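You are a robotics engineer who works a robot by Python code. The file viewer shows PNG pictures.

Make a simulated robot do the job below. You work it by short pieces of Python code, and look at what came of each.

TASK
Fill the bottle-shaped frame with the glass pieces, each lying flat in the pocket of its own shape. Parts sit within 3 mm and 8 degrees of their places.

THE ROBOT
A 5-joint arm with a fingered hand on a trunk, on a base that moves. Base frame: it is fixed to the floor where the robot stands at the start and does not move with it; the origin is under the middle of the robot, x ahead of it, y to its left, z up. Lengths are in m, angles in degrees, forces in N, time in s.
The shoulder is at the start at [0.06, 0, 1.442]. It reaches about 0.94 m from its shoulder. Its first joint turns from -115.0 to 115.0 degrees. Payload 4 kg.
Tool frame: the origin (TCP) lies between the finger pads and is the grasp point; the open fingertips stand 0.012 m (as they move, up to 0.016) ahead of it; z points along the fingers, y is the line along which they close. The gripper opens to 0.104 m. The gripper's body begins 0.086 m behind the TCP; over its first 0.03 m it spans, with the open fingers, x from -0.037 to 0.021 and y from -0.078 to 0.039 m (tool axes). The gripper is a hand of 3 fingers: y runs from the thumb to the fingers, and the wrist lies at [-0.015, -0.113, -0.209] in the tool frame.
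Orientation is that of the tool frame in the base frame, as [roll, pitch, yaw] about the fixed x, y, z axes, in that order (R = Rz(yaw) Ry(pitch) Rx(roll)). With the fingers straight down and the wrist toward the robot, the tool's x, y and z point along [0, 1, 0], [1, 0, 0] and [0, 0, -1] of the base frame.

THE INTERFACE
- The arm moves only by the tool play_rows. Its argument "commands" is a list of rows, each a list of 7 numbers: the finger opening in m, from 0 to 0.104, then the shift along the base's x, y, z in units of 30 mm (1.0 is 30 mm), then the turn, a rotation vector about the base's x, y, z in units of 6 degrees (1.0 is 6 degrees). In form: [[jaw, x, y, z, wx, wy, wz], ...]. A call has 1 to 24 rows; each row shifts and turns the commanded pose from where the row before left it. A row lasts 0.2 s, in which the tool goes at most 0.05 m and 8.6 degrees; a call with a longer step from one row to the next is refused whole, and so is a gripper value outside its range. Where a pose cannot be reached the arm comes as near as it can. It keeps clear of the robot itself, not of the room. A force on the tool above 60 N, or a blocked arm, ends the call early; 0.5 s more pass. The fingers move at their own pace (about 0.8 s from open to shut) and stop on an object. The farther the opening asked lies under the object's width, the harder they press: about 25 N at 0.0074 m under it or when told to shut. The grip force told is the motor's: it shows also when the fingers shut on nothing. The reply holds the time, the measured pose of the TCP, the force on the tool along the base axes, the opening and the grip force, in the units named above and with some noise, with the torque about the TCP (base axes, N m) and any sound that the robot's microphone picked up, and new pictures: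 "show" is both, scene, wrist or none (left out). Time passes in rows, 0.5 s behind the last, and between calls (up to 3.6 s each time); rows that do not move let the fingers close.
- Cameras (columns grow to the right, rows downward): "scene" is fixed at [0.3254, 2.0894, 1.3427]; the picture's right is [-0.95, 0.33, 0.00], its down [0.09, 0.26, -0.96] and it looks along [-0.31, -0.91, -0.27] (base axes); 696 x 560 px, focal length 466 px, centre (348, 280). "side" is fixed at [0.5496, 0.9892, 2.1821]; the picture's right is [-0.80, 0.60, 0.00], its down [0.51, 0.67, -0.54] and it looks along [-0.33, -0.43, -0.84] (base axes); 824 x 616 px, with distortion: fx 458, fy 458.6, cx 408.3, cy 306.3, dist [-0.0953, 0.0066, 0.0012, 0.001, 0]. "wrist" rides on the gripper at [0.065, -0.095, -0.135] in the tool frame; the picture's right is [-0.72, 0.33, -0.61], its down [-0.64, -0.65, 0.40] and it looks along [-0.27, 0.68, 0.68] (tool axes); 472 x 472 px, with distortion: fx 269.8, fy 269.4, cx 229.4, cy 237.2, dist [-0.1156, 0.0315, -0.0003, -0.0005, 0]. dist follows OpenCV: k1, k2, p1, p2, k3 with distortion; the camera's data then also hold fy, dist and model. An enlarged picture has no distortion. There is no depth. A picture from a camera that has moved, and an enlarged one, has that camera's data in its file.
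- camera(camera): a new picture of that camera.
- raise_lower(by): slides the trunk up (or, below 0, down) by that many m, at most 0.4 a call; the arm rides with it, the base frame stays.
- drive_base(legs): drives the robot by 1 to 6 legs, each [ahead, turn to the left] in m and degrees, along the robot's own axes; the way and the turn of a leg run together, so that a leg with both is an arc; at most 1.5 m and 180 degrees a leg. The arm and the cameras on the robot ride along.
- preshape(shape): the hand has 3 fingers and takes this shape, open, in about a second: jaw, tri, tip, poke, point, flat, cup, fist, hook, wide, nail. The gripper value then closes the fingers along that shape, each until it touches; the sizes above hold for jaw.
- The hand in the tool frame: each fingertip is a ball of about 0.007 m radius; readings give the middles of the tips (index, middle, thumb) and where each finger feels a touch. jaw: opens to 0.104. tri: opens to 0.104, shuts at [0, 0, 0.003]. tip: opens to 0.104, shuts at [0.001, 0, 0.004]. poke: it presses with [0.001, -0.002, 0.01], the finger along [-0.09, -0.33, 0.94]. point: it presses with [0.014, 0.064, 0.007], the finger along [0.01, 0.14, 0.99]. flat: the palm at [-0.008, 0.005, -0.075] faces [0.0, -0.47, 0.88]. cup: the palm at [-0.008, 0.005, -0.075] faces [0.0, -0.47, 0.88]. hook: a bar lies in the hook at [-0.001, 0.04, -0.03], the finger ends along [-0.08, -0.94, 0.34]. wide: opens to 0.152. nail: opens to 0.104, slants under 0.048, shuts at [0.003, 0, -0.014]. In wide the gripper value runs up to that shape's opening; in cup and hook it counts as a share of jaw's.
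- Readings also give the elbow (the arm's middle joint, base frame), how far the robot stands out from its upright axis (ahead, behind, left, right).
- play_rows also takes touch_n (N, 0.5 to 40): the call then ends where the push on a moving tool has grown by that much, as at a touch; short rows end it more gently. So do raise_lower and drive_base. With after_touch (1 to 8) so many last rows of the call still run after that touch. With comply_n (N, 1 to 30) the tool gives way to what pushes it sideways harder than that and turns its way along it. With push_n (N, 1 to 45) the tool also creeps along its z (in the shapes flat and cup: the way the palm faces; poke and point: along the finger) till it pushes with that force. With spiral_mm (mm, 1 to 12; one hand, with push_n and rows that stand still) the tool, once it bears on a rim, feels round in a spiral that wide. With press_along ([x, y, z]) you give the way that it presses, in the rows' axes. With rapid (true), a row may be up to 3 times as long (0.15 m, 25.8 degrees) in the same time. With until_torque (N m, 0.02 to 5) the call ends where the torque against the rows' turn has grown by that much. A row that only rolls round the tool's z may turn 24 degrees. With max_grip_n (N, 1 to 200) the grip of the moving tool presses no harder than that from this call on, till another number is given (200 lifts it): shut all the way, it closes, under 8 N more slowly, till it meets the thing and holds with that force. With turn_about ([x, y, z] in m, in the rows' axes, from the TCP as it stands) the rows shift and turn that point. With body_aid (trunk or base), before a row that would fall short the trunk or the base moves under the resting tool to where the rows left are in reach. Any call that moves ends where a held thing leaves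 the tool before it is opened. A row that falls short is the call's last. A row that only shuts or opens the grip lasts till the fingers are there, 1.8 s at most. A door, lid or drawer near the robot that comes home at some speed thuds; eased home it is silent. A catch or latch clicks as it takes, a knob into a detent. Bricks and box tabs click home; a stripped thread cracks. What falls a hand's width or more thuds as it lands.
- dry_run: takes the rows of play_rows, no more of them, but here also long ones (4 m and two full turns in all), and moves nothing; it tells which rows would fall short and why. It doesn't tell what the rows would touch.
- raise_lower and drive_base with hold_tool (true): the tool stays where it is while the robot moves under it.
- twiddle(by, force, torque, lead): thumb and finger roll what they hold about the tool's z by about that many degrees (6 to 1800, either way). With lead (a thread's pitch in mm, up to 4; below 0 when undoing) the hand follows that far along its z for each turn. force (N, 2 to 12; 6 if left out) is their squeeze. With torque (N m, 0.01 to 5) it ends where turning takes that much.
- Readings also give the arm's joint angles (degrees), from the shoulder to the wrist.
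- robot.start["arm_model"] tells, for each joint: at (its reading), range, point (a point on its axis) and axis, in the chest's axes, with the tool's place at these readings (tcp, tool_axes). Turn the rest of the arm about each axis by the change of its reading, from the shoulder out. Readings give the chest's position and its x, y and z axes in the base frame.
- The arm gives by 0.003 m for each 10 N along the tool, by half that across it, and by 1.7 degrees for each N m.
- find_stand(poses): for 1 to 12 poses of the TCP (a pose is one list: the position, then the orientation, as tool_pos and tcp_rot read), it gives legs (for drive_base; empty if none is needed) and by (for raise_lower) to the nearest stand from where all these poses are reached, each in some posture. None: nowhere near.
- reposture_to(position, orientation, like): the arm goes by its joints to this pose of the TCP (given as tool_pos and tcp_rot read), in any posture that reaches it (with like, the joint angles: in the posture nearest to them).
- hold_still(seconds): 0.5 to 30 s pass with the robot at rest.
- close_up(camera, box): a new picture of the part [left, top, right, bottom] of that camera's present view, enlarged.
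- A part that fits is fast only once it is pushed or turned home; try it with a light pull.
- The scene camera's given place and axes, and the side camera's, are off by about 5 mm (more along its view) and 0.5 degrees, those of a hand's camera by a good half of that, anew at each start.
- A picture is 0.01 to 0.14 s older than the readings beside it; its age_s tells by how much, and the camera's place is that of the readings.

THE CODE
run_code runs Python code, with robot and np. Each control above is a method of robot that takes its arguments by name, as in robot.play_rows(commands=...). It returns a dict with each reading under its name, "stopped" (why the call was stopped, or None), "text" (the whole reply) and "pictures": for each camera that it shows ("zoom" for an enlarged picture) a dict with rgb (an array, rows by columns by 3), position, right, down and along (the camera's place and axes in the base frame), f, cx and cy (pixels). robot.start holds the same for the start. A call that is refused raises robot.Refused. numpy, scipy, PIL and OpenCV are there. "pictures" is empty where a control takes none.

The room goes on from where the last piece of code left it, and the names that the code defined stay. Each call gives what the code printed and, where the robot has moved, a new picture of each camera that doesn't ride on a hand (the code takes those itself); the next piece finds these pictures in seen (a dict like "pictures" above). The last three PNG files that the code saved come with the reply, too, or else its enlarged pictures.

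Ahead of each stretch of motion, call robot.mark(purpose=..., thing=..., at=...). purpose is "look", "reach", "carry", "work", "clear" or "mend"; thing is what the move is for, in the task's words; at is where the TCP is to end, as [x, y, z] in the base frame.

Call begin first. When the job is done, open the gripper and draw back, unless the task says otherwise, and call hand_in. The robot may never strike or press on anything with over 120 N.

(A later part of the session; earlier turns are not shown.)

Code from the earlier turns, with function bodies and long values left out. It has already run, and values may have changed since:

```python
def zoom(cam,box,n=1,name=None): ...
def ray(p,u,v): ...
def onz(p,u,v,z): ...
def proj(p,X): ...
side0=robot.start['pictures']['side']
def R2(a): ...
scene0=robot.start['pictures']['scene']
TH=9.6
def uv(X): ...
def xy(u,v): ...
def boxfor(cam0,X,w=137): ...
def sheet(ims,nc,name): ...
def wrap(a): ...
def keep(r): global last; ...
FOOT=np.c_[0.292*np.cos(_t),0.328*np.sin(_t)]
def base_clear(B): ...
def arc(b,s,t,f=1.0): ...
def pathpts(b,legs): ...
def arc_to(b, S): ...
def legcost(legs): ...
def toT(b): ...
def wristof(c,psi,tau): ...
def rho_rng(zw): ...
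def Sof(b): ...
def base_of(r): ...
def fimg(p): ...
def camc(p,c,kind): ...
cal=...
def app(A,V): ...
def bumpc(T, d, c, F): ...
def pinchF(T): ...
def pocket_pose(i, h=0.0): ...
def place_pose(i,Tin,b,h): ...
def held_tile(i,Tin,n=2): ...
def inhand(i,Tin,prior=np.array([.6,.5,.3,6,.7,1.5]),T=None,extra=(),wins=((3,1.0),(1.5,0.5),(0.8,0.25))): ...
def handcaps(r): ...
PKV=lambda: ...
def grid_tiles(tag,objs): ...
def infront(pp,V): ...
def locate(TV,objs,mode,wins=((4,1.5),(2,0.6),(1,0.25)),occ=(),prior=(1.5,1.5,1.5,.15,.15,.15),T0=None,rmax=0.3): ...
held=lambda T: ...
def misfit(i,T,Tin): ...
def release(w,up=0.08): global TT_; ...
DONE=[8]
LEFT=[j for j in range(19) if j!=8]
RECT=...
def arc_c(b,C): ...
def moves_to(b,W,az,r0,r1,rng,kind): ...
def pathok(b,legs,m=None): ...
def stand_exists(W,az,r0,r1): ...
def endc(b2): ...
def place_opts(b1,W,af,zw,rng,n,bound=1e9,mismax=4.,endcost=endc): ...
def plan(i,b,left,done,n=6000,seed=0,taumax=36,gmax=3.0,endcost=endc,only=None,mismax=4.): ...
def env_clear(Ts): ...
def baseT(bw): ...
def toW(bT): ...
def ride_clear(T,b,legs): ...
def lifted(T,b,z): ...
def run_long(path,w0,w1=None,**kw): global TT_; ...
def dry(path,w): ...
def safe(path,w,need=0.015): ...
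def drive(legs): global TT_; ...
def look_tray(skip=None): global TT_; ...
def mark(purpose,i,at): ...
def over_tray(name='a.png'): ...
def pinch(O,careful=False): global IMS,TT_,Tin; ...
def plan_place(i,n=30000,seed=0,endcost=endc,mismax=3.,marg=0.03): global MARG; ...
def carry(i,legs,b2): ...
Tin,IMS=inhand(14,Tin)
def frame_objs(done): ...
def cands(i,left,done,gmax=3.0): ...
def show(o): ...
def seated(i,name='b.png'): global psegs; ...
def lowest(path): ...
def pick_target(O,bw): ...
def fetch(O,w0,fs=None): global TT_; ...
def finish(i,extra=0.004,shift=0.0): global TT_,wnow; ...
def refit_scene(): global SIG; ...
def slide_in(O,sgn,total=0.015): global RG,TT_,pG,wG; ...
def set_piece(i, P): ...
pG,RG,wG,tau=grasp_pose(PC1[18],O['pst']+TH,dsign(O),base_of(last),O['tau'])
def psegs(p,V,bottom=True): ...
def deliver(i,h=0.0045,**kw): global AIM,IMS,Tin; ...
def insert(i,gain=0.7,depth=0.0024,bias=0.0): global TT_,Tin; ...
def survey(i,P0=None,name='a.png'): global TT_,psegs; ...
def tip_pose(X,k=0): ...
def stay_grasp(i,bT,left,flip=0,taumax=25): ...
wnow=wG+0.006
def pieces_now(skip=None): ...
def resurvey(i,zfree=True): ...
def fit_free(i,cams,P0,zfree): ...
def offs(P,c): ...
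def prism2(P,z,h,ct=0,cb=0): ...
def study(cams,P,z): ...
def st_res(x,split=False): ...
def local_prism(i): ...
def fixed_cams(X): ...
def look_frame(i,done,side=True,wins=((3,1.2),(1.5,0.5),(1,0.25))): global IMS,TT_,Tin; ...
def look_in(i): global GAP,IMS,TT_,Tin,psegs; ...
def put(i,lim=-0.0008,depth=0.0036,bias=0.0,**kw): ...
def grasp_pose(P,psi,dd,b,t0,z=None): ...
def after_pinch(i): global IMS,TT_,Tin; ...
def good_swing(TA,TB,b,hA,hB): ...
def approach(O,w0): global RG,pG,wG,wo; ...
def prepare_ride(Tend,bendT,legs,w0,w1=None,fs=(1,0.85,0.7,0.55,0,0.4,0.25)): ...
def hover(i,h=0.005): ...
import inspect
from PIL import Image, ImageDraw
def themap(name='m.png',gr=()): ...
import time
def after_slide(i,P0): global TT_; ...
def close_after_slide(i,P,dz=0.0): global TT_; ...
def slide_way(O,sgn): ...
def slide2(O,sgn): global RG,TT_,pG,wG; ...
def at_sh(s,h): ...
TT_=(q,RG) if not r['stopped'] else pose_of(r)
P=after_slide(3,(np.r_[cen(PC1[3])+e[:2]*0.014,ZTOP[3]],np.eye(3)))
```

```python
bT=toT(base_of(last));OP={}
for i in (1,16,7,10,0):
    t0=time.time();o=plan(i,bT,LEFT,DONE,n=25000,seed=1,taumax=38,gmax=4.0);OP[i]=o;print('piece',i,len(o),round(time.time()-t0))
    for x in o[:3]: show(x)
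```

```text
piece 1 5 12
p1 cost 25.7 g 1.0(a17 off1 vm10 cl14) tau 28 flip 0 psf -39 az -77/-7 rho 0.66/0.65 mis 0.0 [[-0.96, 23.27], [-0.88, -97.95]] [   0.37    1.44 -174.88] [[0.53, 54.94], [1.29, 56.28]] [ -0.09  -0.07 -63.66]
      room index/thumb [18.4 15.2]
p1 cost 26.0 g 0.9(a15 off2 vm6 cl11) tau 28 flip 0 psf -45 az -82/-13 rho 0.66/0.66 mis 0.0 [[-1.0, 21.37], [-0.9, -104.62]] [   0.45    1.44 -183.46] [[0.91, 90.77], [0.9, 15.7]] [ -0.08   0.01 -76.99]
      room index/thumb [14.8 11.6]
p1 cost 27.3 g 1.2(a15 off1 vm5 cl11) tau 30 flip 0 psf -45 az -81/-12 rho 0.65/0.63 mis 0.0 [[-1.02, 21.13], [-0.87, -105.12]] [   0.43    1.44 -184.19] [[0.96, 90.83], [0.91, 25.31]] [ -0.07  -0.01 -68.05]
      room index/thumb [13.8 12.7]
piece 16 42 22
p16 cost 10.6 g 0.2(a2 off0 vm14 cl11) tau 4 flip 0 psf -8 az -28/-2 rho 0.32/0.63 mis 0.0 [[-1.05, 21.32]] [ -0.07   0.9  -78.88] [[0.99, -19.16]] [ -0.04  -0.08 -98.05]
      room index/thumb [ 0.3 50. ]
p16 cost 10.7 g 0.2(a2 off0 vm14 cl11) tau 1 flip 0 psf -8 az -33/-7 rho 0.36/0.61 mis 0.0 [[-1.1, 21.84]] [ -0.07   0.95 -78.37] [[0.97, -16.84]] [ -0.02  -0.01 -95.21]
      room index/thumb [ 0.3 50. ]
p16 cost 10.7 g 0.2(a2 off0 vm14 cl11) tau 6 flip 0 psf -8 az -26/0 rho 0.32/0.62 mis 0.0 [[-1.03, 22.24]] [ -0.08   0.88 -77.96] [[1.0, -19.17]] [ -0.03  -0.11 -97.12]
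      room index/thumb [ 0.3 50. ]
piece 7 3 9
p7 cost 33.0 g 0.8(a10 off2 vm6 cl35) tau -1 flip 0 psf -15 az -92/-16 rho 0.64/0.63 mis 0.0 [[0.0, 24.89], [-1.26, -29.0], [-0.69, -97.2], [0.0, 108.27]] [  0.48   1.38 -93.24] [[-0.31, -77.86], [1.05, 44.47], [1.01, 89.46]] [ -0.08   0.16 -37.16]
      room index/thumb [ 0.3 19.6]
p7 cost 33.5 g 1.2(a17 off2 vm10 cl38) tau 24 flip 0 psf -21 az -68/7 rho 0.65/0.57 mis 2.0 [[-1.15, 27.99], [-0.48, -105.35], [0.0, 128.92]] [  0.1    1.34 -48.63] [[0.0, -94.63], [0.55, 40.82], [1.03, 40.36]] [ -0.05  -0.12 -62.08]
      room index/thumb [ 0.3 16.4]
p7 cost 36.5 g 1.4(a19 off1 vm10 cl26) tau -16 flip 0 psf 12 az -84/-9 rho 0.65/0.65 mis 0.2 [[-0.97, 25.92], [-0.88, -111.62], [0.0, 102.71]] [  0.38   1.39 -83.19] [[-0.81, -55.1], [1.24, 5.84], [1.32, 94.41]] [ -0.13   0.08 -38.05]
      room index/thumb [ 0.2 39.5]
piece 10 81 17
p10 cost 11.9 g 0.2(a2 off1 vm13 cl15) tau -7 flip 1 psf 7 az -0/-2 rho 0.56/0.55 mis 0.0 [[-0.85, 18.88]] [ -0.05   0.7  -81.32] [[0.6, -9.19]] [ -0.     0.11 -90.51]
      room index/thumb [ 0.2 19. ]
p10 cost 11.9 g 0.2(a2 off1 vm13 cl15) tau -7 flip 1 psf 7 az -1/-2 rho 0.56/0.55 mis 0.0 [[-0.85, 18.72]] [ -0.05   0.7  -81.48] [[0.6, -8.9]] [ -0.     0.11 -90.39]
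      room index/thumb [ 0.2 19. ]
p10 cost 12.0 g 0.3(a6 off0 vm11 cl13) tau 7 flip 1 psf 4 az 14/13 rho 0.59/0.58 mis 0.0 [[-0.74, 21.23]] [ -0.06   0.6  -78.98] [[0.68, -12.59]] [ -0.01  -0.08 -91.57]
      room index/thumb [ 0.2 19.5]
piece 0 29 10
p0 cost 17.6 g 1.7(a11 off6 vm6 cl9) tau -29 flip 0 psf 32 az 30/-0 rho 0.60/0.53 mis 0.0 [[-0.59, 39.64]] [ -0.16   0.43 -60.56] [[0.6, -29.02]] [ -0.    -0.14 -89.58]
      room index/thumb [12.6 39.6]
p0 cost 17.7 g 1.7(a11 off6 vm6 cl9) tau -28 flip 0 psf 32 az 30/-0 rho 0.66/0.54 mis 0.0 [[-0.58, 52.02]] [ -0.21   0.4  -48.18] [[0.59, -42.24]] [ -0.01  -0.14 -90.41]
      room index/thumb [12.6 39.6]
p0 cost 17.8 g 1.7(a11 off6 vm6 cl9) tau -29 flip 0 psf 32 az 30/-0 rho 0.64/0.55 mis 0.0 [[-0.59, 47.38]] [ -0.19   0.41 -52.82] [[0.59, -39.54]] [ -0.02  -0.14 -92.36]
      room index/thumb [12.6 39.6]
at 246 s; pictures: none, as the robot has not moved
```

```python
oo=list(OP[1])
for s in (2,3,4): oo+=plan(1,bT,LEFT,DONE,n=40000,seed=s,taumax=36,gmax=2.5)
oo.sort(key=lambda x:x['cost'])
for x in oo[:5]: show(x)
print(RECT, FOOT.min(0),FOOT.max(0))
def draw_path(O):
    ims=[]
    pts=np.vstack([pathpts(bT,O['l1']),pathpts(O['b1'],O['l2'])])
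    for nm in('side','scene'):
        c=robot.camera(camera=nm)['pictures'][nm];im=Image.fromarray(c['rgb']);d=ImageDraw.Draw(im)
        for B in pts[::max(1,len(pts)//16)].tolist()+[O['b1']]:
            h=np.radians(B[2]);F=np.array([xy(*(np.array(B[:2])+R2(B[2])@f)) if False else (R2(TH)@(np.array(B[:2])+R2(B[2])@f)) for f in FOOT]);X=np.c_[F,np.zeros(len(F))]
            if ((X-c['position'])@np.array(c['along'])).min()<0.2: continue
            q=proj(c,X)
            for x in q: d.ellipse([x[0]-1,x[1]-1,x[0]+1,x[1]+1],fill='red')
        ims.append(np.array(im.resize((900,700))))
    sheet(ims,2,'a.png')
draw_path(oo[0])
```

```text
p1 cost 24.2 g 0.6(a14 off1 vm8 cl12) tau 23 flip 0 psf -42 az -84/-14 rho 0.66/0.66 mis 0.0 [[-0.97, 23.27], [-0.97, -110.57]] [   0.47    1.43 -187.51] [[0.81, 86.14], [0.99, 29.7]] [ -0.07   0.03 -71.66]
      room index/thumb [16.6 13.4]
p1 cost 25.1 g 0.8(a14 off1 vm6 cl14) tau 24 flip 0 psf -42 az -84/-14 rho 0.66/0.66 mis -0.1 [[-1.01, 22.01], [-0.92, -109.91]] [   0.47    1.44 -188.09] [[0.78, 76.22], [1.1, 52.3]] [ -0.08   0.02 -59.57]
      room index/thumb [14.7 15.5]
p1 cost 25.3 g 0.6(a14 off1 vm8 cl12) tau 30 flip 0 psf -42 az -78/-9 rho 0.65/0.64 mis -0.7 [[-0.98, 23.27], [-0.88, -102.47]] [   0.39    1.43 -179.4 ] [[0.68, 79.93], [1.09, 20.42]] [ -0.07  -0.06 -79.06]
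      room index/thumb [16.6 13.4]
p1 cost 25.7 g 1.0(a17 off1 vm10 cl14) tau 28 flip 0 psf -39 az -77/-7 rho 0.66/0.65 mis 0.0 [[-0.96, 23.27], [-0.88, -97.95]] [   0.37    1.44 -174.88] [[0.53, 54.94], [1.29, 56.28]] [ -0.09  -0.07 -63.66]
      room index/thumb [18.4 15.2]
p1 cost 26.0 g 0.6(a14 off0 vm7 cl13) tau 17 flip 0 psf -42 az -90/-20 rho 0.66/0.62 mis 0.0 [[-0.27, 52.58], [-0.85, -60.96], [-1.09, -79.36]] [   0.56    1.43 -187.95] [[0.92, 84.78], [0.9, 42.78]] [ -0.01   0.09 -60.39]
      room index/thumb [15.6 14.4]
[(0.356, 1.2, -0.6, 0.97), (0.295, 0.35, 0.94, 1.01), (0.295, 0.35, -0.6, -0.38), (-2, 2, -1, -0.467), (1.0, 2, -1, 3), (-2, -1.05, -1, 3), (0.92, 1.0, 0.94, 1.01)] [-0.292 -0.328] [0.292 0.328]
at 246 s; pictures: a.png
```

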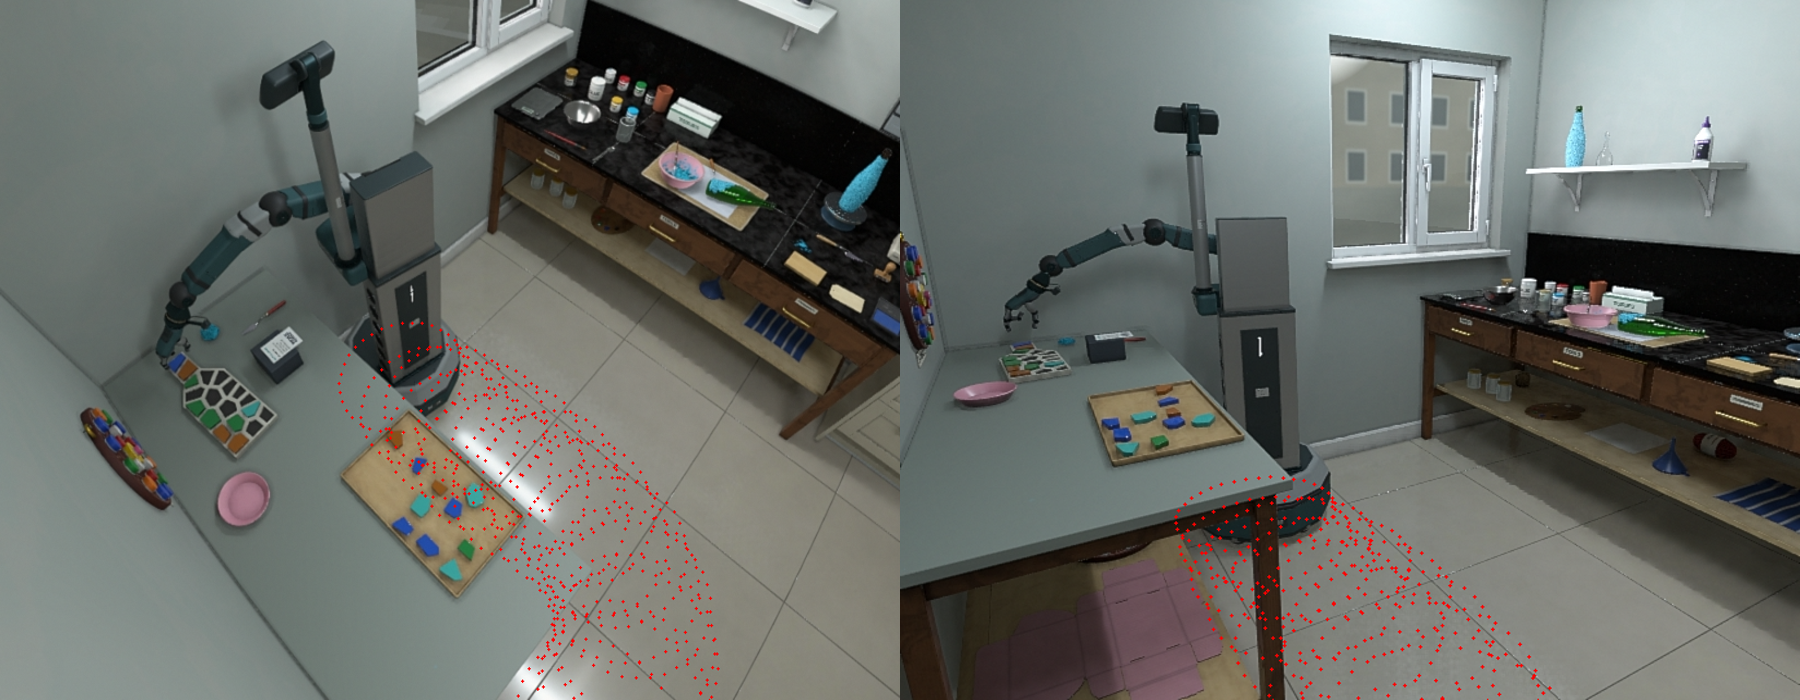

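```python
cs={nm:robot.camera(camera=nm)['pictures'][nm] for nm in('side','scene')}
def vis(X):
    for nm,c in cs.items():
        d=X-np.array(c['position'])
        if d@np.array(c['along'])<0.1: continue
        q=proj(c,X[None])[0];H,W=c['rgb'].shape[:2]
        x=d@np.array(c['right'])/(d@np.array(c['along']));y=d@np.array(c['down'])/(d@np.array(c['along']))
        if 0<=q[0]<W and 0<=q[1]<H and x*x+y*y<2:
            # hidden by the table top?
            if X[2]<0.78:
                t=(0.78-X[2])/(c['position'][2]-X[2]);P=uv(X-d*t)
                if 0.255<P[0]<1 and P[1]<1.01: continue
            return True
    return False
print('lowest visible height; columns u',np.arange(-0.4,0.95,0.1).round(1))
for v in np.arange(1.0,1.95,0.1):
    print('v %.1f'%v,[next((round(z,2) for z in np.arange(0,1.6,0.05).tolist() if vis(np.r_[R2(TH)@np.array([u,v]),z])),9) for u in np.arange(-0.4,0.95,0.1)])
z=zoom('side',[430,420,824,616]);Image.fromarray(z['rgb']).save('a.png')
v=robot.camera(camera='wrist')['pictures']['wrist'];Image.fromarray(v['rgb']).resize((944,944)).save('b.png')
```

```text
lowest visible height; columns u [-0.4 -0.3 -0.2 -0.1 -0.   0.1  0.2  0.3  0.4  0.5  0.6  0.7  0.8  0.9]
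v 1.0 [0.0, 0.0, 0.0, 0.0, 0.0, 0.15, 0.2, 0.25, 0.3, 0.35, 0.4, 0.45, 0.5, 0.55]
v 1.1 [0.0, 0.0, 0.0, 0.0, 0.0, 0.0, 0.0, 0.0, 0.0, 0.0, 0.0, 0.55, 0.6, 9]
v 1.2 [0.0, 0.0, 0.0, 0.0, 0.0, 0.0, 0.0, 0.0, 0.0, 0.0, 0.6, 0.65, 0.7, 9]
v 1.3 [0.0, 0.0, 0.0, 0.0, 0.0, 0.0, 0.0, 0.0, 0.0, 0.65, 0.7, 0.75, 0.8, 9]
v 1.4 [0.0, 0.0, 0.0, 0.0, 0.0, 0.0, 0.0, 0.0, 0.65, 0.7, 0.75, 0.8, 0.85, 9]
v 1.5 [0.0, 0.0, 0.0, 0.0, 0.0, 0.0, 0.0, 0.7, 0.75, 0.8, 0.85, 0.9, 9, 9]
v 1.6 [0.0, 0.0, 0.0, 0.0, 0.0, 0.0, 0.75, 0.8, 0.85, 0.9, 0.95, 1.0, 9, 9]
v 1.7 [0.0, 0.0, 0.0, 0.0, 0.0, 0.0, 0.85, 0.9, 0.95, 1.0, 1.05, 1.1, 9, 9]
v 1.8 [0.0, 0.0, 0.0, 0.0, 0.0, 0.9, 0.95, 1.0, 1.05, 1.1, 1.15, 1.2, 9, 9]
v 1.9 [0.0, 0.0, 0.0, 0.0, 9, 9, 9, 9, 1.15, 1.2, 1.25, 9, 9, 9]
at 246 s; pictures: a.png, b.png
```

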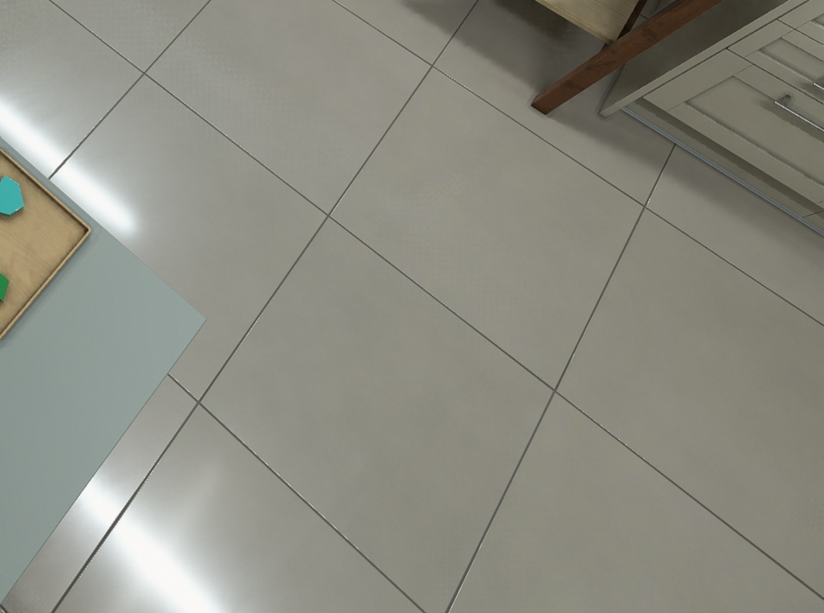

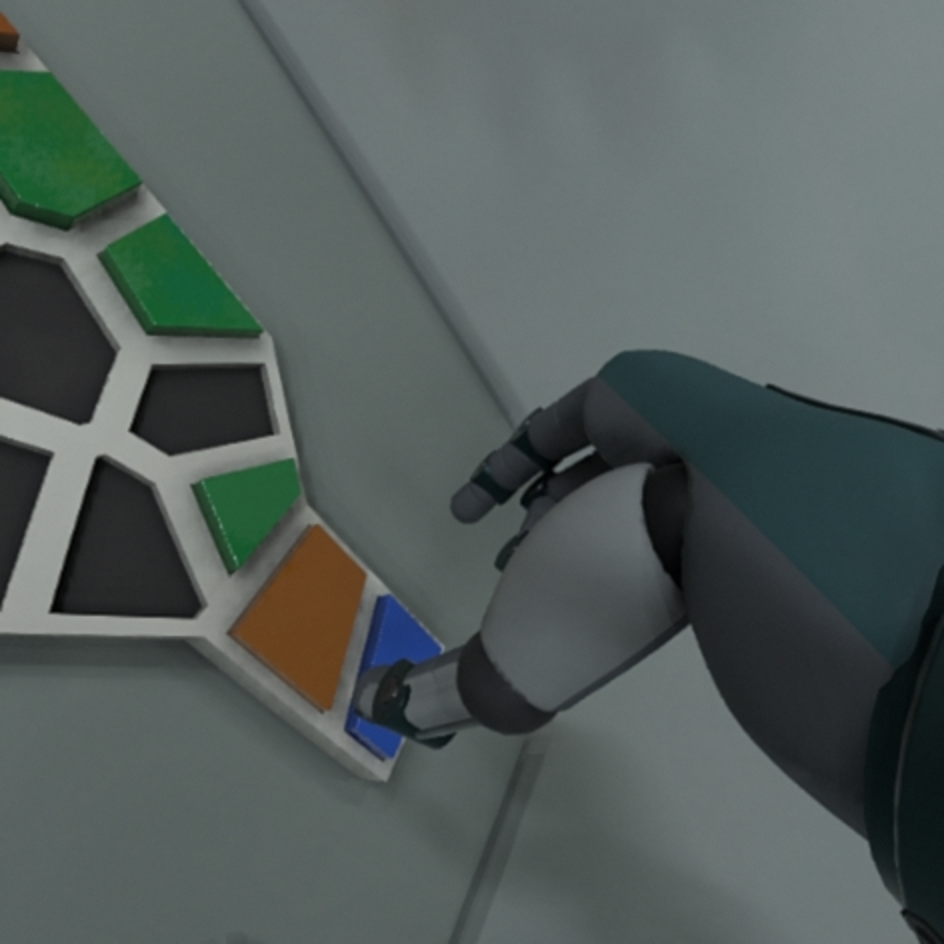

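```python
O=oo[0];i=O['i'];Tg,w_=pick_target(O,toW(O['b1']));mark('reach',i,Tg[0])
prepare_ride(Tg,O['b1'],O['l1'],wnow,fs=(0,1,0.7,0.5,0.3));drive(O['l1'][:1])
v=robot.camera(camera='wrist')['pictures']['wrist'];im=Image.fromarray(v['rgb']).resize((944,944));d=ImageDraw.Draw(im)
B=O['b1'];F=np.array([(R2(TH)@(np.array(B[:2])+R2(B[2])@f)) for f in FOOT]);X=np.c_[F,np.zeros(len(F))]
for x in proj(v,X)*2: d.ellipse([x[0]-3,x[1]-3,x[0]+3,x[1]+3],fill='red')
im.save('a.png')
```

```text
ride as is, box 0.12 wall 0.14
t 251.4 [0.519, 1.0866, 0.8782] [179.7, 11.3, 129.3] F [0.0, 0.4, 0.1] w 0.0643 g 0.1 tips [0.0001, 0.0376, 0.0039] [-0.0002, -0.039, 0.003] q [-93.6, 65.0, 0.0, 48.1, 0.0, 28.2, -18.1] chest [ -0.2111   0.8106 -68.6412   1.0806] 
   landed [ -0.073   0.834 -78.241] error [10. 10.] -1.3 clear 0.061
at 251 s; pictures: scene, side, a.png
```

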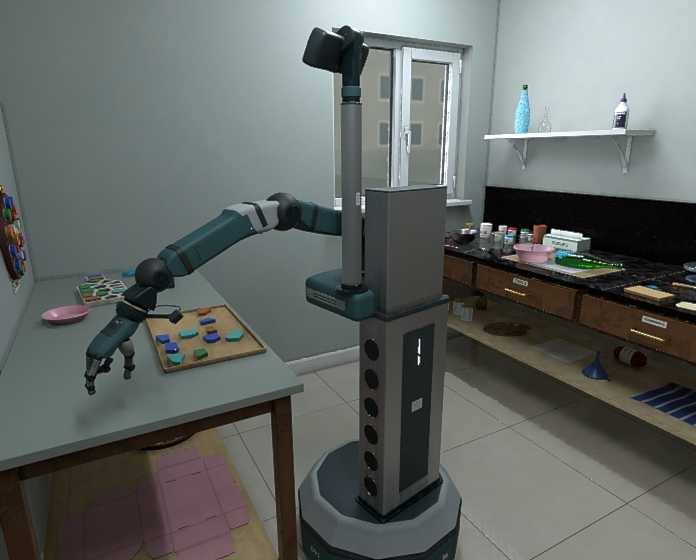

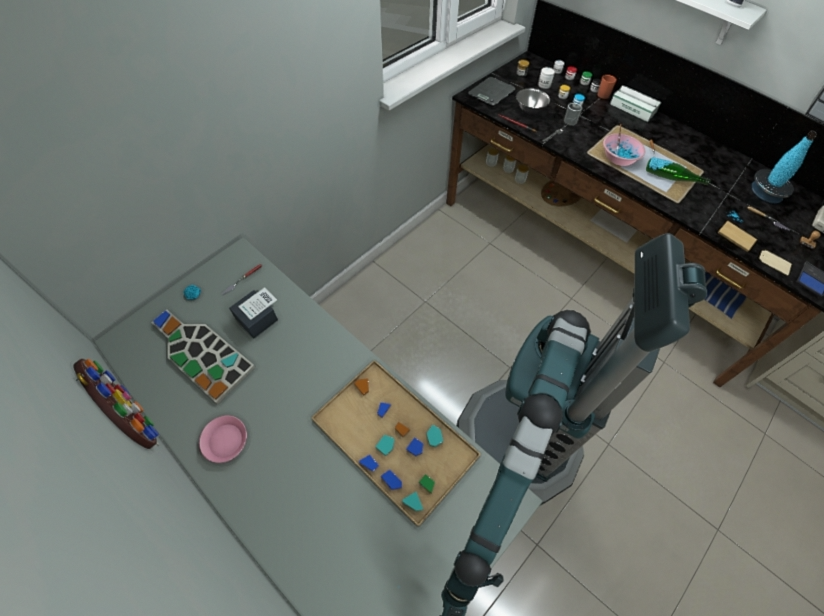

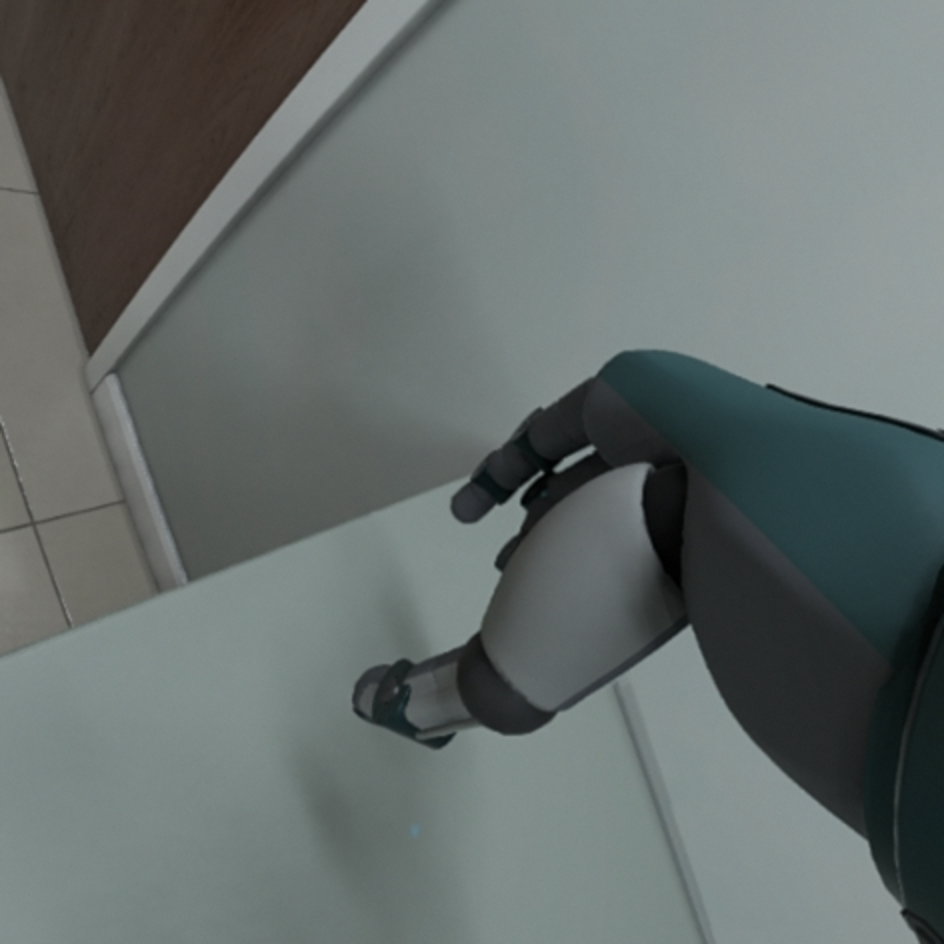

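```python
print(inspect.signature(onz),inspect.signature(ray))
for px in ((0,655),(160,592),(90,385),(0,80),(0,380)):
    try: print(px,uv(onz(v,np.array([px])/2,0.0)[0]).round(2))
    except Exception as ex: print(ex)
bT=toT(base_of(last));g0=O['g']
def replan(O,n=20000,dtau=6):
    rng=np.random.default_rng(0);g=O['g'];ct=uv((g['B1']+g['B2'])/2);best=None;b=toT(base_of(last))
    for it in range(n):
        tau=O['tau']+rng.uniform(-dtau,dtau);W,zw,a=wristof(ct,O['pst'],tau);a+=180*O['flip'];r0_,r1=rho_rng(zw)
        m=moves_to(b,W,a,r0_+0.02,r1-0.015,rng,0)
        if not m: continue
        c=legcost(m[0])+abs(tau-O['tau'])*0.1
        if (best is None or c<best[0]) and pathok(b,m[0]): best=(c,tau,m,a)
    return best
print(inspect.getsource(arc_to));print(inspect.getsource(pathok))
W,zw,a=wristof(uv((g0['B1']+g0['B2'])/2),O['pst'],O['tau']);S=Sof(O['b1']);l=arc_to(bT,S);print(l,O['l1'],arc(bT,*l),base_clear(pathpts(bT,[l])),pathok(bT,[l]),wrap(a-arc(bT,*l)[2]))
```

```text
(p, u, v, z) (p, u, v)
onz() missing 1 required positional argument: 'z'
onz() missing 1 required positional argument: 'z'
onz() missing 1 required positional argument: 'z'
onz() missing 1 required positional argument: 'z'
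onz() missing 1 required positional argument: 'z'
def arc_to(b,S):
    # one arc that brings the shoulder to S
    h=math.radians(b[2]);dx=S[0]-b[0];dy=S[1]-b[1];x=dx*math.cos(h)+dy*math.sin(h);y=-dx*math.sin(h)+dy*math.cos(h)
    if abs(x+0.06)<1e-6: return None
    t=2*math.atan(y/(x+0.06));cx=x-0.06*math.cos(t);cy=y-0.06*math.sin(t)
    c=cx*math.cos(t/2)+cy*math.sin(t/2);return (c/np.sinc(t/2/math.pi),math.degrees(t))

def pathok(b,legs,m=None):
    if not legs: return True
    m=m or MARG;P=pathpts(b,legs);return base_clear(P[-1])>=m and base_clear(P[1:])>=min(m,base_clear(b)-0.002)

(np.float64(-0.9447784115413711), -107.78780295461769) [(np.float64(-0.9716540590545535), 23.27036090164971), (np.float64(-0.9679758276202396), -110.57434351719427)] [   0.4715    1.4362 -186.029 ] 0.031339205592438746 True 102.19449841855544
at 251 s; pictures: none, as the robot has not moved
```

```python
for px in ((0,655),(160,592),(90,385),(0,80),(0,380)): print(px,uv(onz(v,px[0]/2,px[1]/2,0.0)).round(2))
P_=pathpts(bT,[l]);print([round(base_clear(x),3) for x in P_[::max(1,len(P_)//14)]]);print(ride_clear(TT_,base_of(last),[l]))
```

```text
(0, 655) [0.7 1. ]
(160, 592) [0.94 1.  ]
(90, 385) [0.94 1.39]
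(0, 80) [0.95 2.02]
(0, 380) [0.81 1.42]
[np.float64(0.061), np.float64(0.054), np.float64(0.051), np.float64(0.05), np.float64(0.044), np.float64(0.043), np.float64(0.037), np.float64(0.031), np.float64(0.032), np.float64(0.039), np.float64(0.043), np.float64(0.044), np.float64(0.051), np.float64(0.061), np.float64(0.073), np.float64(0.084), np.float64(0.093), np.float64(0.101), np.float64(0.108), np.float64(0.116)]
(np.float64(0.6364644718140146), np.float64(0.20298001212578842))
at 251 s; pictures: none, as the robot has not moved
```

```python
RECT[4]=(0.92,2,-1,3)
drive([l])
approach(O,wnow);TT_,_=look_tray();over_tray()
```

```text
t 256.9 [0.2627, 0.7147, 0.8778] [179.7, 11.2, 20.3] F [0.2, 0.7, -0.1] w 0.0643 g 0.0 tips [0.0001, 0.0376, 0.0039] [-0.0002, -0.039, 0.003] q [-93.7, 64.9, 0.0, 48.2, 0.0, 28.1, -18.0] chest [   0.2358    1.4947 -177.6215    1.0812] 
   landed [   0.482    1.434 -187.221] error [10. -2.] -1.2 clear 0.118
grasp tau 22.5 w 55.0 open 67.0 [-103.   73.   49.   16.   35.]
   q min [-103.   65.   48.   16.  -18.] max [-94.  71.  51.  29.  35.] box 0.626 wall 0.350 every row is in reach
t 259.6 [0.4136, 0.7272, 0.8145] [-179.9, -22.4, -12.0] F [-0.2, -0.2, 0.0] w 0.0677 g 0.0 tips [-0.0001, 0.04, 0.0043] [0.0009, -0.0414, 0.0031] q [-102.6, 71.4, 0.0, 49.7, 0.0, 16.5, 34.5] chest [   0.2358    1.4948 -177.6329    1.0812] 
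   read-aim [-0.14 -0.36 -1.  ] [0.12 0.12 0.04]
locate [-0.4  -0.1   0.69 -0.04 -0.01  0.02] sd [0.11 0.14 0.29 0.11 0.12 0.07] n 183 med -0.04 mad 0.10 out 0.02
   true-aim [-1.07 -0.14 -0.28]
at 260 s; pictures: scene, side, a.png
```

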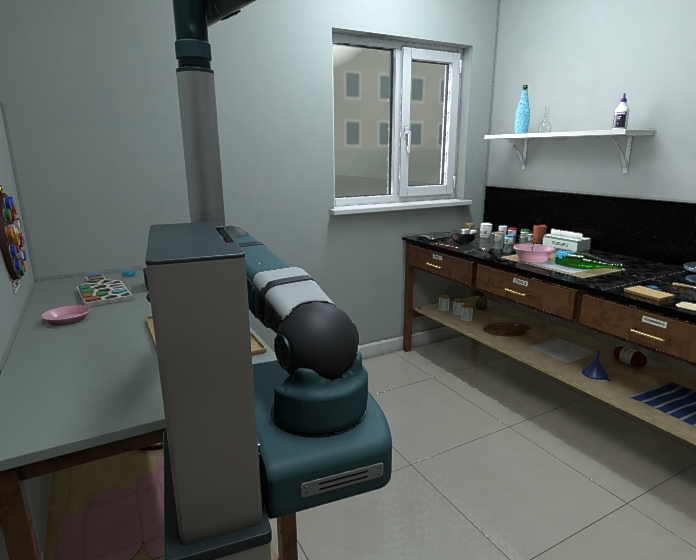

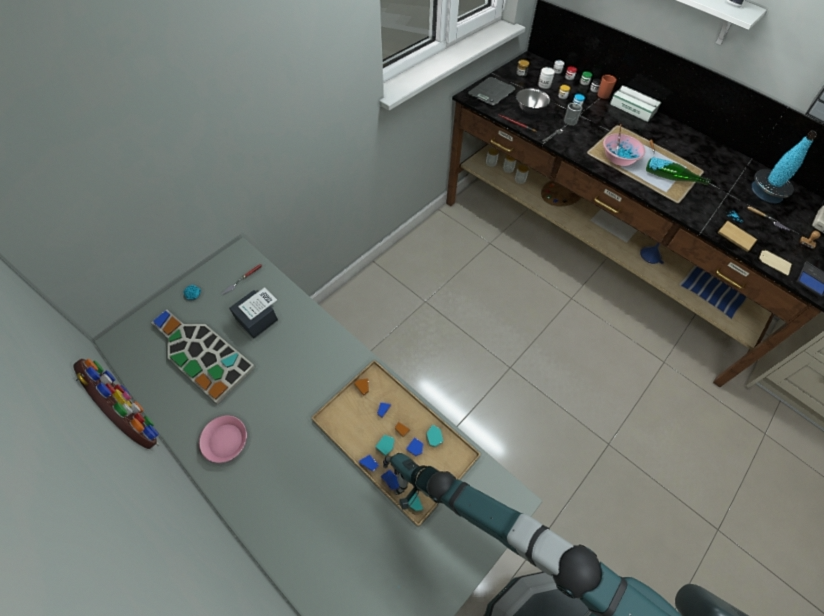

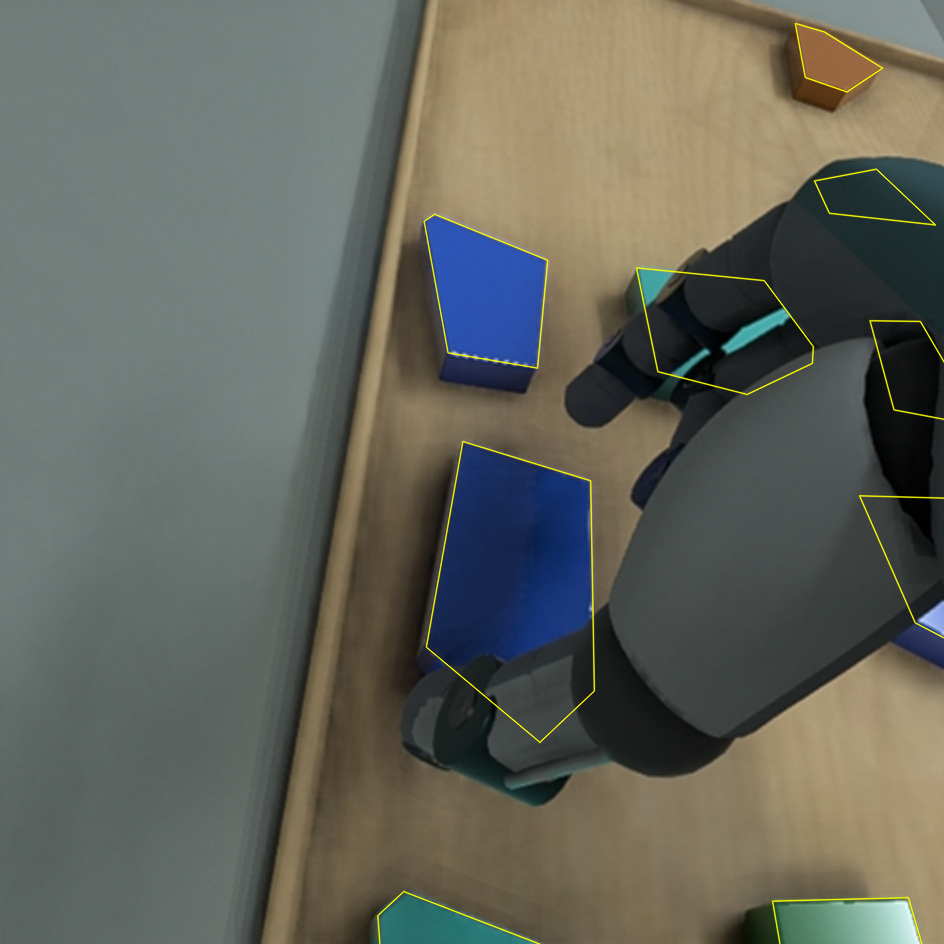

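```python
def fixed_cams(X):
    out=[camc(zoom('side',boxfor(side0,X,70)),cal,'side')]
    if toT(base_of(last))[1]<1.2 or toT(base_of(last))[0]<0.15: out.append(camc(zoom('scene',boxfor(scene0,X,50)),cal,'scene'))
    for c_ in out: fimg(c_)
    return out
pinch(O);print(last['width'],wG)
```

```text
t 261.9 [0.4147, 0.7265, 0.8003] [-179.8, -22.4, -12.0] F [0.1, 0.1, 0.0] w 0.0498 g 8.0 tips [-0.0002, 0.0314, 0.0036] [0.0002, -0.0332, 0.003] q [-102.7, 73.3, 0.0, 48.5, 0.0, 15.8, 34.5] chest [   0.2358    1.4947 -177.6329    1.0812] 
   touch [[-0.0002, 0.0275, 0.0044], None, [-0.001, -0.0284, 0.0023]]
locate [-0.23  0.37 -0.19 -0.02 -0.02  0.03] sd [0.14 0.16 0.31 0.1  0.11 0.07] n 123 med -0.06 mad 0.13 out 0.06
   true-aim [ 0.41 -0.12 -0.11]
piece [ 0.23 -0.06  0.04 -0.02 -0.03 -0.08] sd [0.21 0.12 0.23 0.47 0.38 0.48] n [49, 39] med -0.01 mad 0.10 out 0.00
   pinch height over underside 10.6
0.0498 0.05498166028330024
at 262 s; pictures: scene, side, c.png
```

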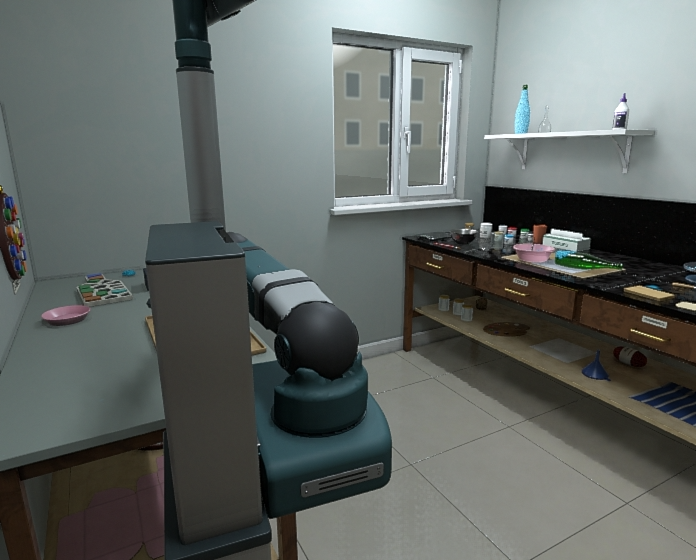

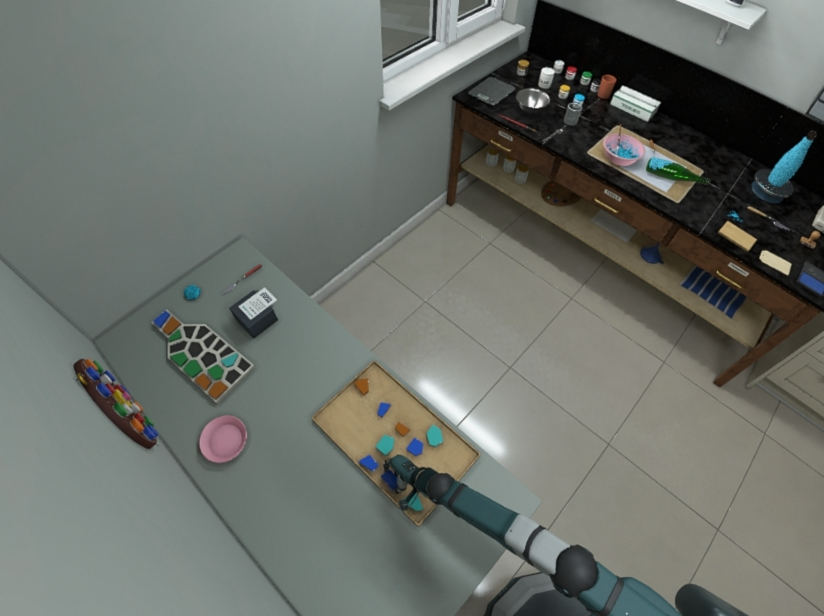

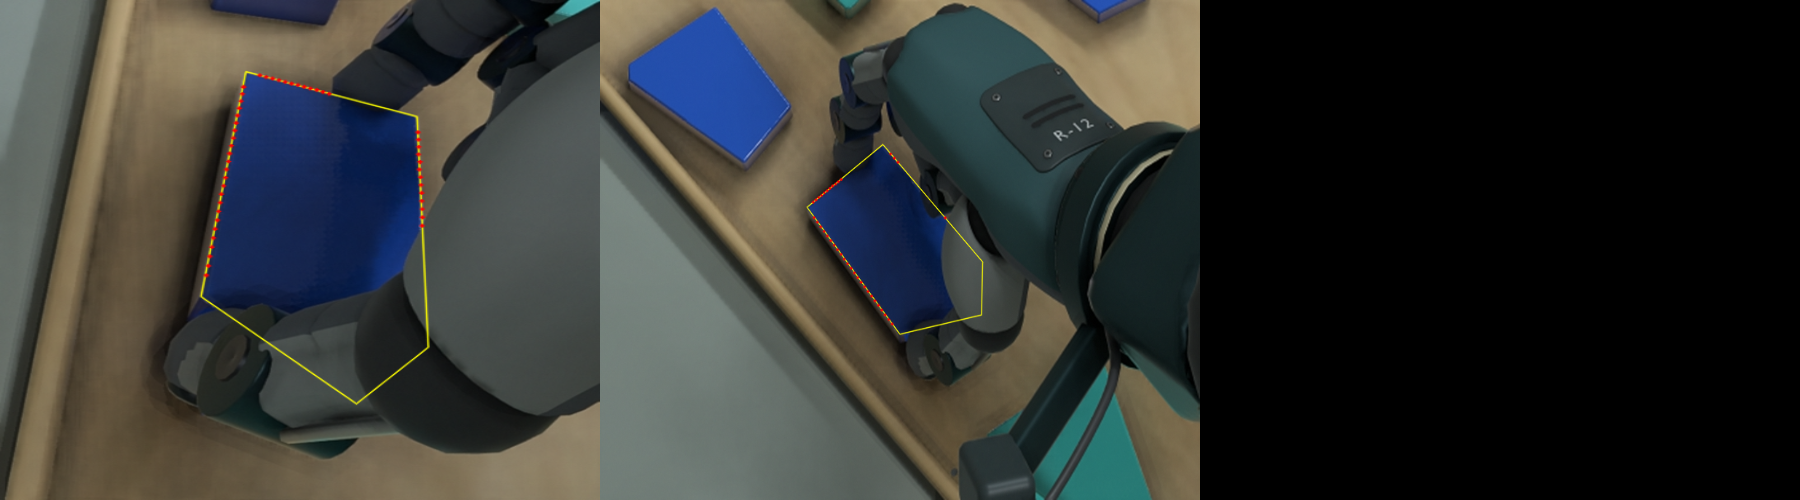

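```python
def carry(i,legs,b2,**kw):
    Tp,tl=place_pose(i,Tin,toW(b2),0.006);mark('carry',i,Tp[0])
    if not legs: return
    prepare_ride(Tp,b2,legs,0.0)
    if len(legs)>1 and sum(abs(l[0]) for l in legs)>1.2:
        drive(legs[:-1]);legs,b2=plan_place(i,**kw);bx,wl=ride_clear(TT_,base_of(last),legs);print('   box %.2f wall %.2f'%(bx,wl));assert bx>0.025 and wl>0.05
    drive(legs)
def deliver(i,h=0.0045,**kw):
    global Tin,IMS,AIM
    legs,b2=plan_place(i,**kw);carry(i,legs,b2,**kw)
    try: look_frame(i,DONE,side=False,wins=((4,1.5),(2,0.6),(1,0.25)))
    except Exception as ex: print('no frame in view',ex);Tin,IMS=inhand(i,Tin)
    hover(i,h);AIM=TT_;return look_frame(i,DONE)
g_,low=deliver(1,n=60000)
```

```text
place plan cost 9.6 az -14.8 rho 0.66 mis 0.0 [[0.762, 86.867], [0.995, 22.132]] [ -0.064   0.038 -78.234] clear 0.093
ride f 1 z 0.878 box 0.10 wall 0.17
   q min [-103.   65.   48.   16.   35.] max [-63.  73.  51.  23.  35.] box 0.620 wall 0.350 every row is in reach
t 265.4 [-0.1247, 0.7439, 0.8775] [-180.0, -22.7, -51.5] F [0.2, 0.2, -0.3] w 0.0491 g 7.7 tips [-0.0008, 0.0308, 0.0037] [0.0006, -0.0339, 0.0028] q [-63.5, 66.1, 0.0, 49.6, 0.0, 21.8, 34.9] chest [   0.2356    1.4946 -177.6272    1.0812] 
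   read-aim [ 1.28  0.84 -0.5 ] [-0.25 -0.02 -0.26]
t 270.1 [0.4802, 0.5936, 0.8788] [-179.9, -22.7, 35.9] F [-0.2, -0.1, -0.9] w 0.0481 g 7.6 tips [0.0005, 0.0312, 0.004] [0.0002, -0.0334, 0.0034] q [-63.4, 66.0, 0.0, 49.7, 0.0, 21.8, 34.8] chest [ -0.2543   0.9873 -90.2292   1.0808] 
   landed [ -0.086   1.016 -99.829] error [-10. -10.] 0.5 clear 0.054
place plan cost 4.8 az -14.8 rho 0.66 mis 0.1 [[0.984, 22.258]] [ -0.064   0.038 -77.572] clear 0.094
   box 0.10 wall 0.17
t 275.3 [0.7563, -0.0858, 0.8773] [-179.9, -22.8, 57.6] F [-1.2, -0.1, -0.3] w 0.0481 g 8.0 tips [0.0005, 0.031, 0.004] [0.0002, -0.0334, 0.0034] q [-63.4, 66.0, 0.0, 49.7, 0.0, 21.8, 34.8] chest [ -0.0709   0.0099 -68.5614   1.0821] 
   landed [ -0.068   0.022 -78.161] error [ -4. -17.] -0.6 clear 0.098
locate [-0.3  -0.06 -0.32  0.   -0.    0.08] sd [0.21 0.21 0.3  0.14 0.15 0.06] n 362 med -0.06 mad 0.09 out 0.02
   true-aim [-1.48 -0.06 -1.18] [-0.04 -0.    0.11]
piece [ 0.19  0.06 -0.58 -0.18 -0.54  0.98] sd [0.19 0.12 0.12 0.44 0.35 0.51] n [45, 56, 59] med -0.02 mad 0.10 out 0.00
   off [ -3.73 -15.16  63.57] rot [-0.25 -0.56  0.97] gaps [  9.14 -10.51 -15.    -1.19  15.96] low 63.4
tilt 1.7 [-64.  73.  47.  18.  37.]
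   q min [-64.  66.  47.  18.  35.] max [-63.  73.  50.  22.  37.] box 0.103 wall 0.171 every row is in reach
t 277.6 [0.7596, -0.0708, 0.8185] [-179.3, -24.5, 56.5] F [-0.6, 0.7, -1.2] w 0.0478 g 7.8 tips [0.0, 0.0312, 0.0038] [0.0014, -0.0328, 0.0039] q [-64.5, 72.6, 0.0, 47.0, 0.0, 17.6, 37.5] chest [ -0.071    0.0101 -68.605    1.0821] 
   read-aim [0.58 0.24 0.9 ] [ 0.09 -0.11 -0.01]
locate [-0.44  0.2  -0.15 -0.    0.    0.09] sd [0.08 0.11 0.25 0.13 0.14 0.07] n 316 med -0.07 mad 0.08 out 0.00
   true-aim [-0.15  0.99  0.39] [ 0.06 -0.12  0.08]
piece [ 0.2   0.17  0.02  0.52  0.13 -1.22] sd [0.19 0.11 0.11 0.42 0.31 0.44] n [47, 56, 59] med 0.01 mad 0.06 out 0.01
   off [0.17 1.33 4.79] rot [ 1.97 -1.24 -1.15] gaps [-0.26  1.88  1.72  0.87 -0.65] low 4.0
at 278 s; pictures: scene, side, a.png
```

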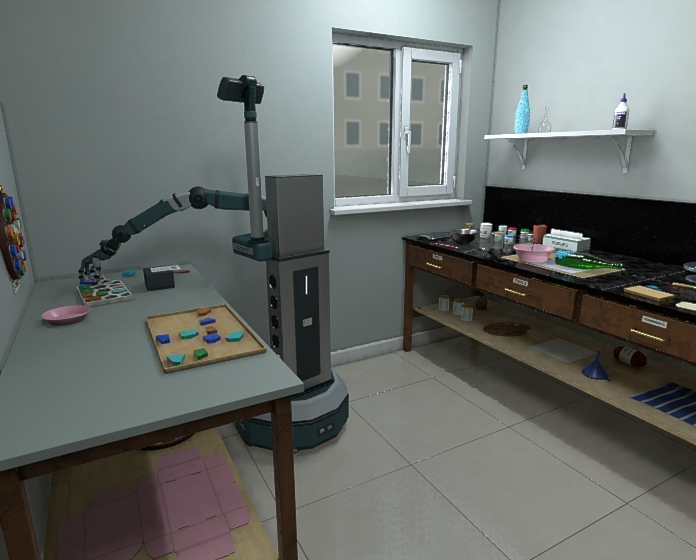

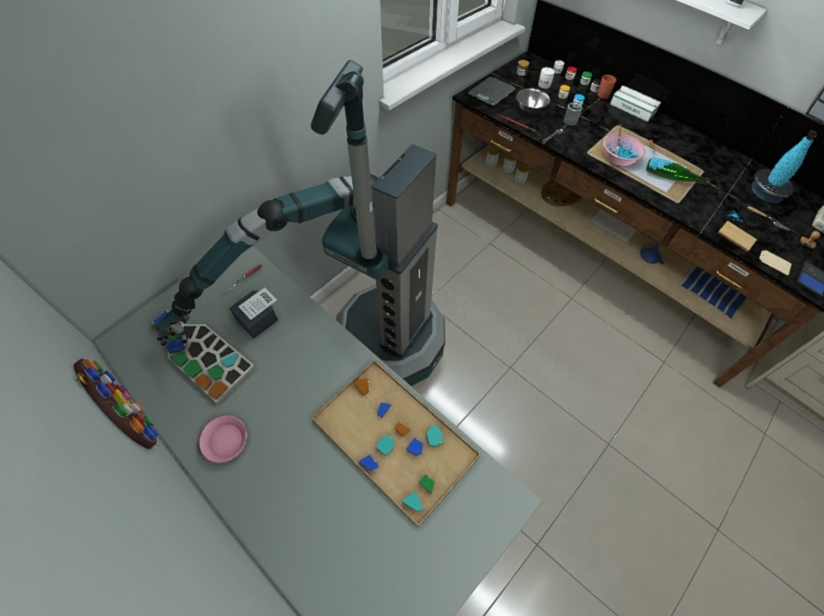

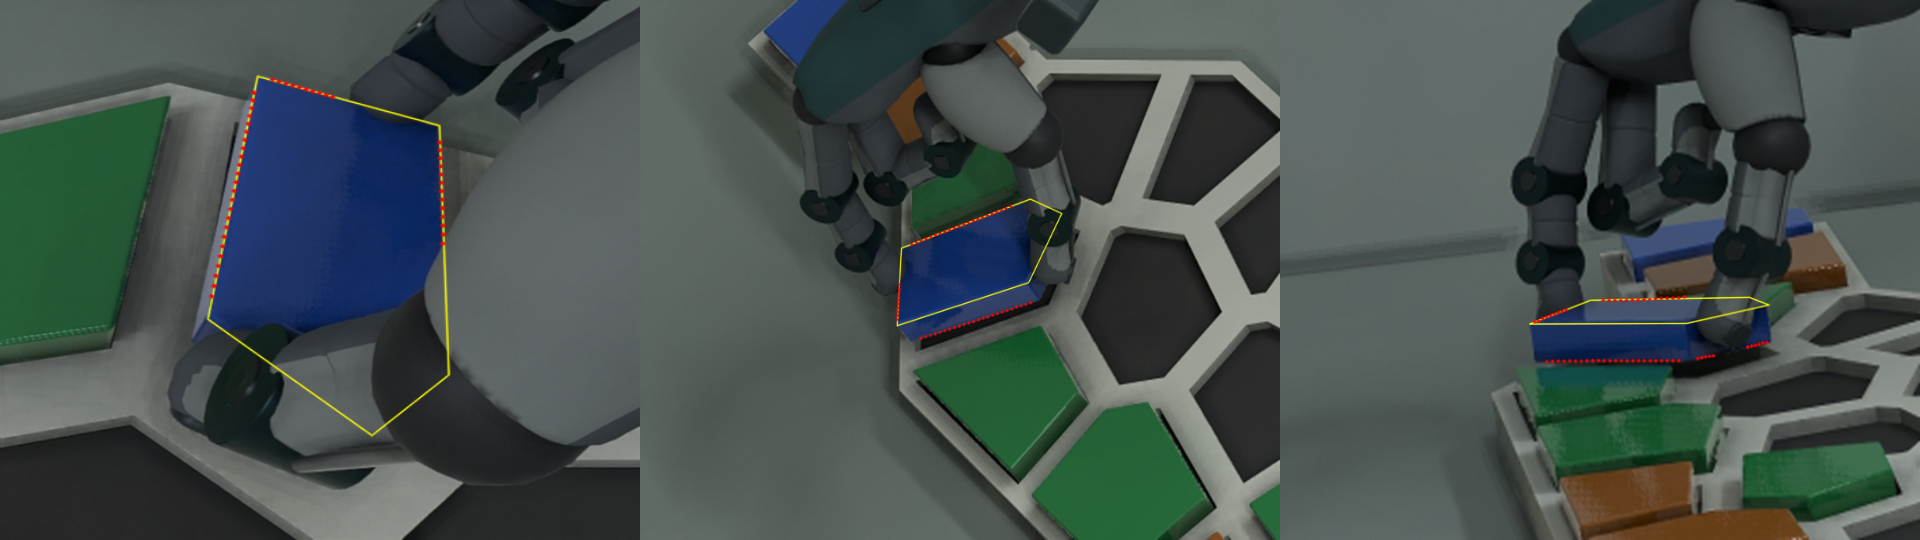

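```python
put(1,depth=0.003)
```

```text
insert [-0.04 -0.61 -7.68] [-1.12  0.7   1.15] tilt 1.0
t 279.1 [0.7589, -0.0704, 0.8122] [-179.3, -23.1, 57.7] F [-0.1, 0.5, 2.3] w 0.0478 g 7.9 tips [0.0, 0.0312, 0.0038] [0.0003, -0.0331, 0.0032] q [-64.5, 74.1, 0.0, 44.8, 0.0, 19.0, 35.8] chest [ -0.0712   0.0101 -68.605    1.0821] 
locate [ 0.42 -0.12 -0.78  0.02 -0.    0.11] sd [0.07 0.09 0.25 0.13 0.14 0.06] n 337 med -0.09 mad 0.10 out 0.01
piece [-0.08 -0.14 -0.01  0.05  0.18  0.14] sd [0.21 0.12 0.2  0.59 0.47 0.43] n [47, 32, 26] med 0.02 mad 0.04 out 0.00
   off [-0.24 -0.47 -2.04] rot [ 0.97 -0.29  0.18] gaps [1.14 0.45 0.37 1.   1.35] low -2.2
highest corner -1.6 gap 0.37
t 281.5 [0.7605, -0.0729, 0.8773] [-179.2, -23.0, 57.7] F [0.0, -0.7, -0.2] w 0.0616 g 0.0 tips [-0.0003, 0.0376, 0.004] [-0.001, -0.0375, 0.0036] q [-64.4, 67.0, 0.0, 47.7, 0.0, 23.2, 35.7] chest [ -0.0711   0.0101 -68.605    1.0821] 
seated? shift [-0.9  0.3  0.6] tilt [-0.5  0.3 -0.7] [44, 39]
at 282 s; pictures: scene, side, a.png, b.png
```

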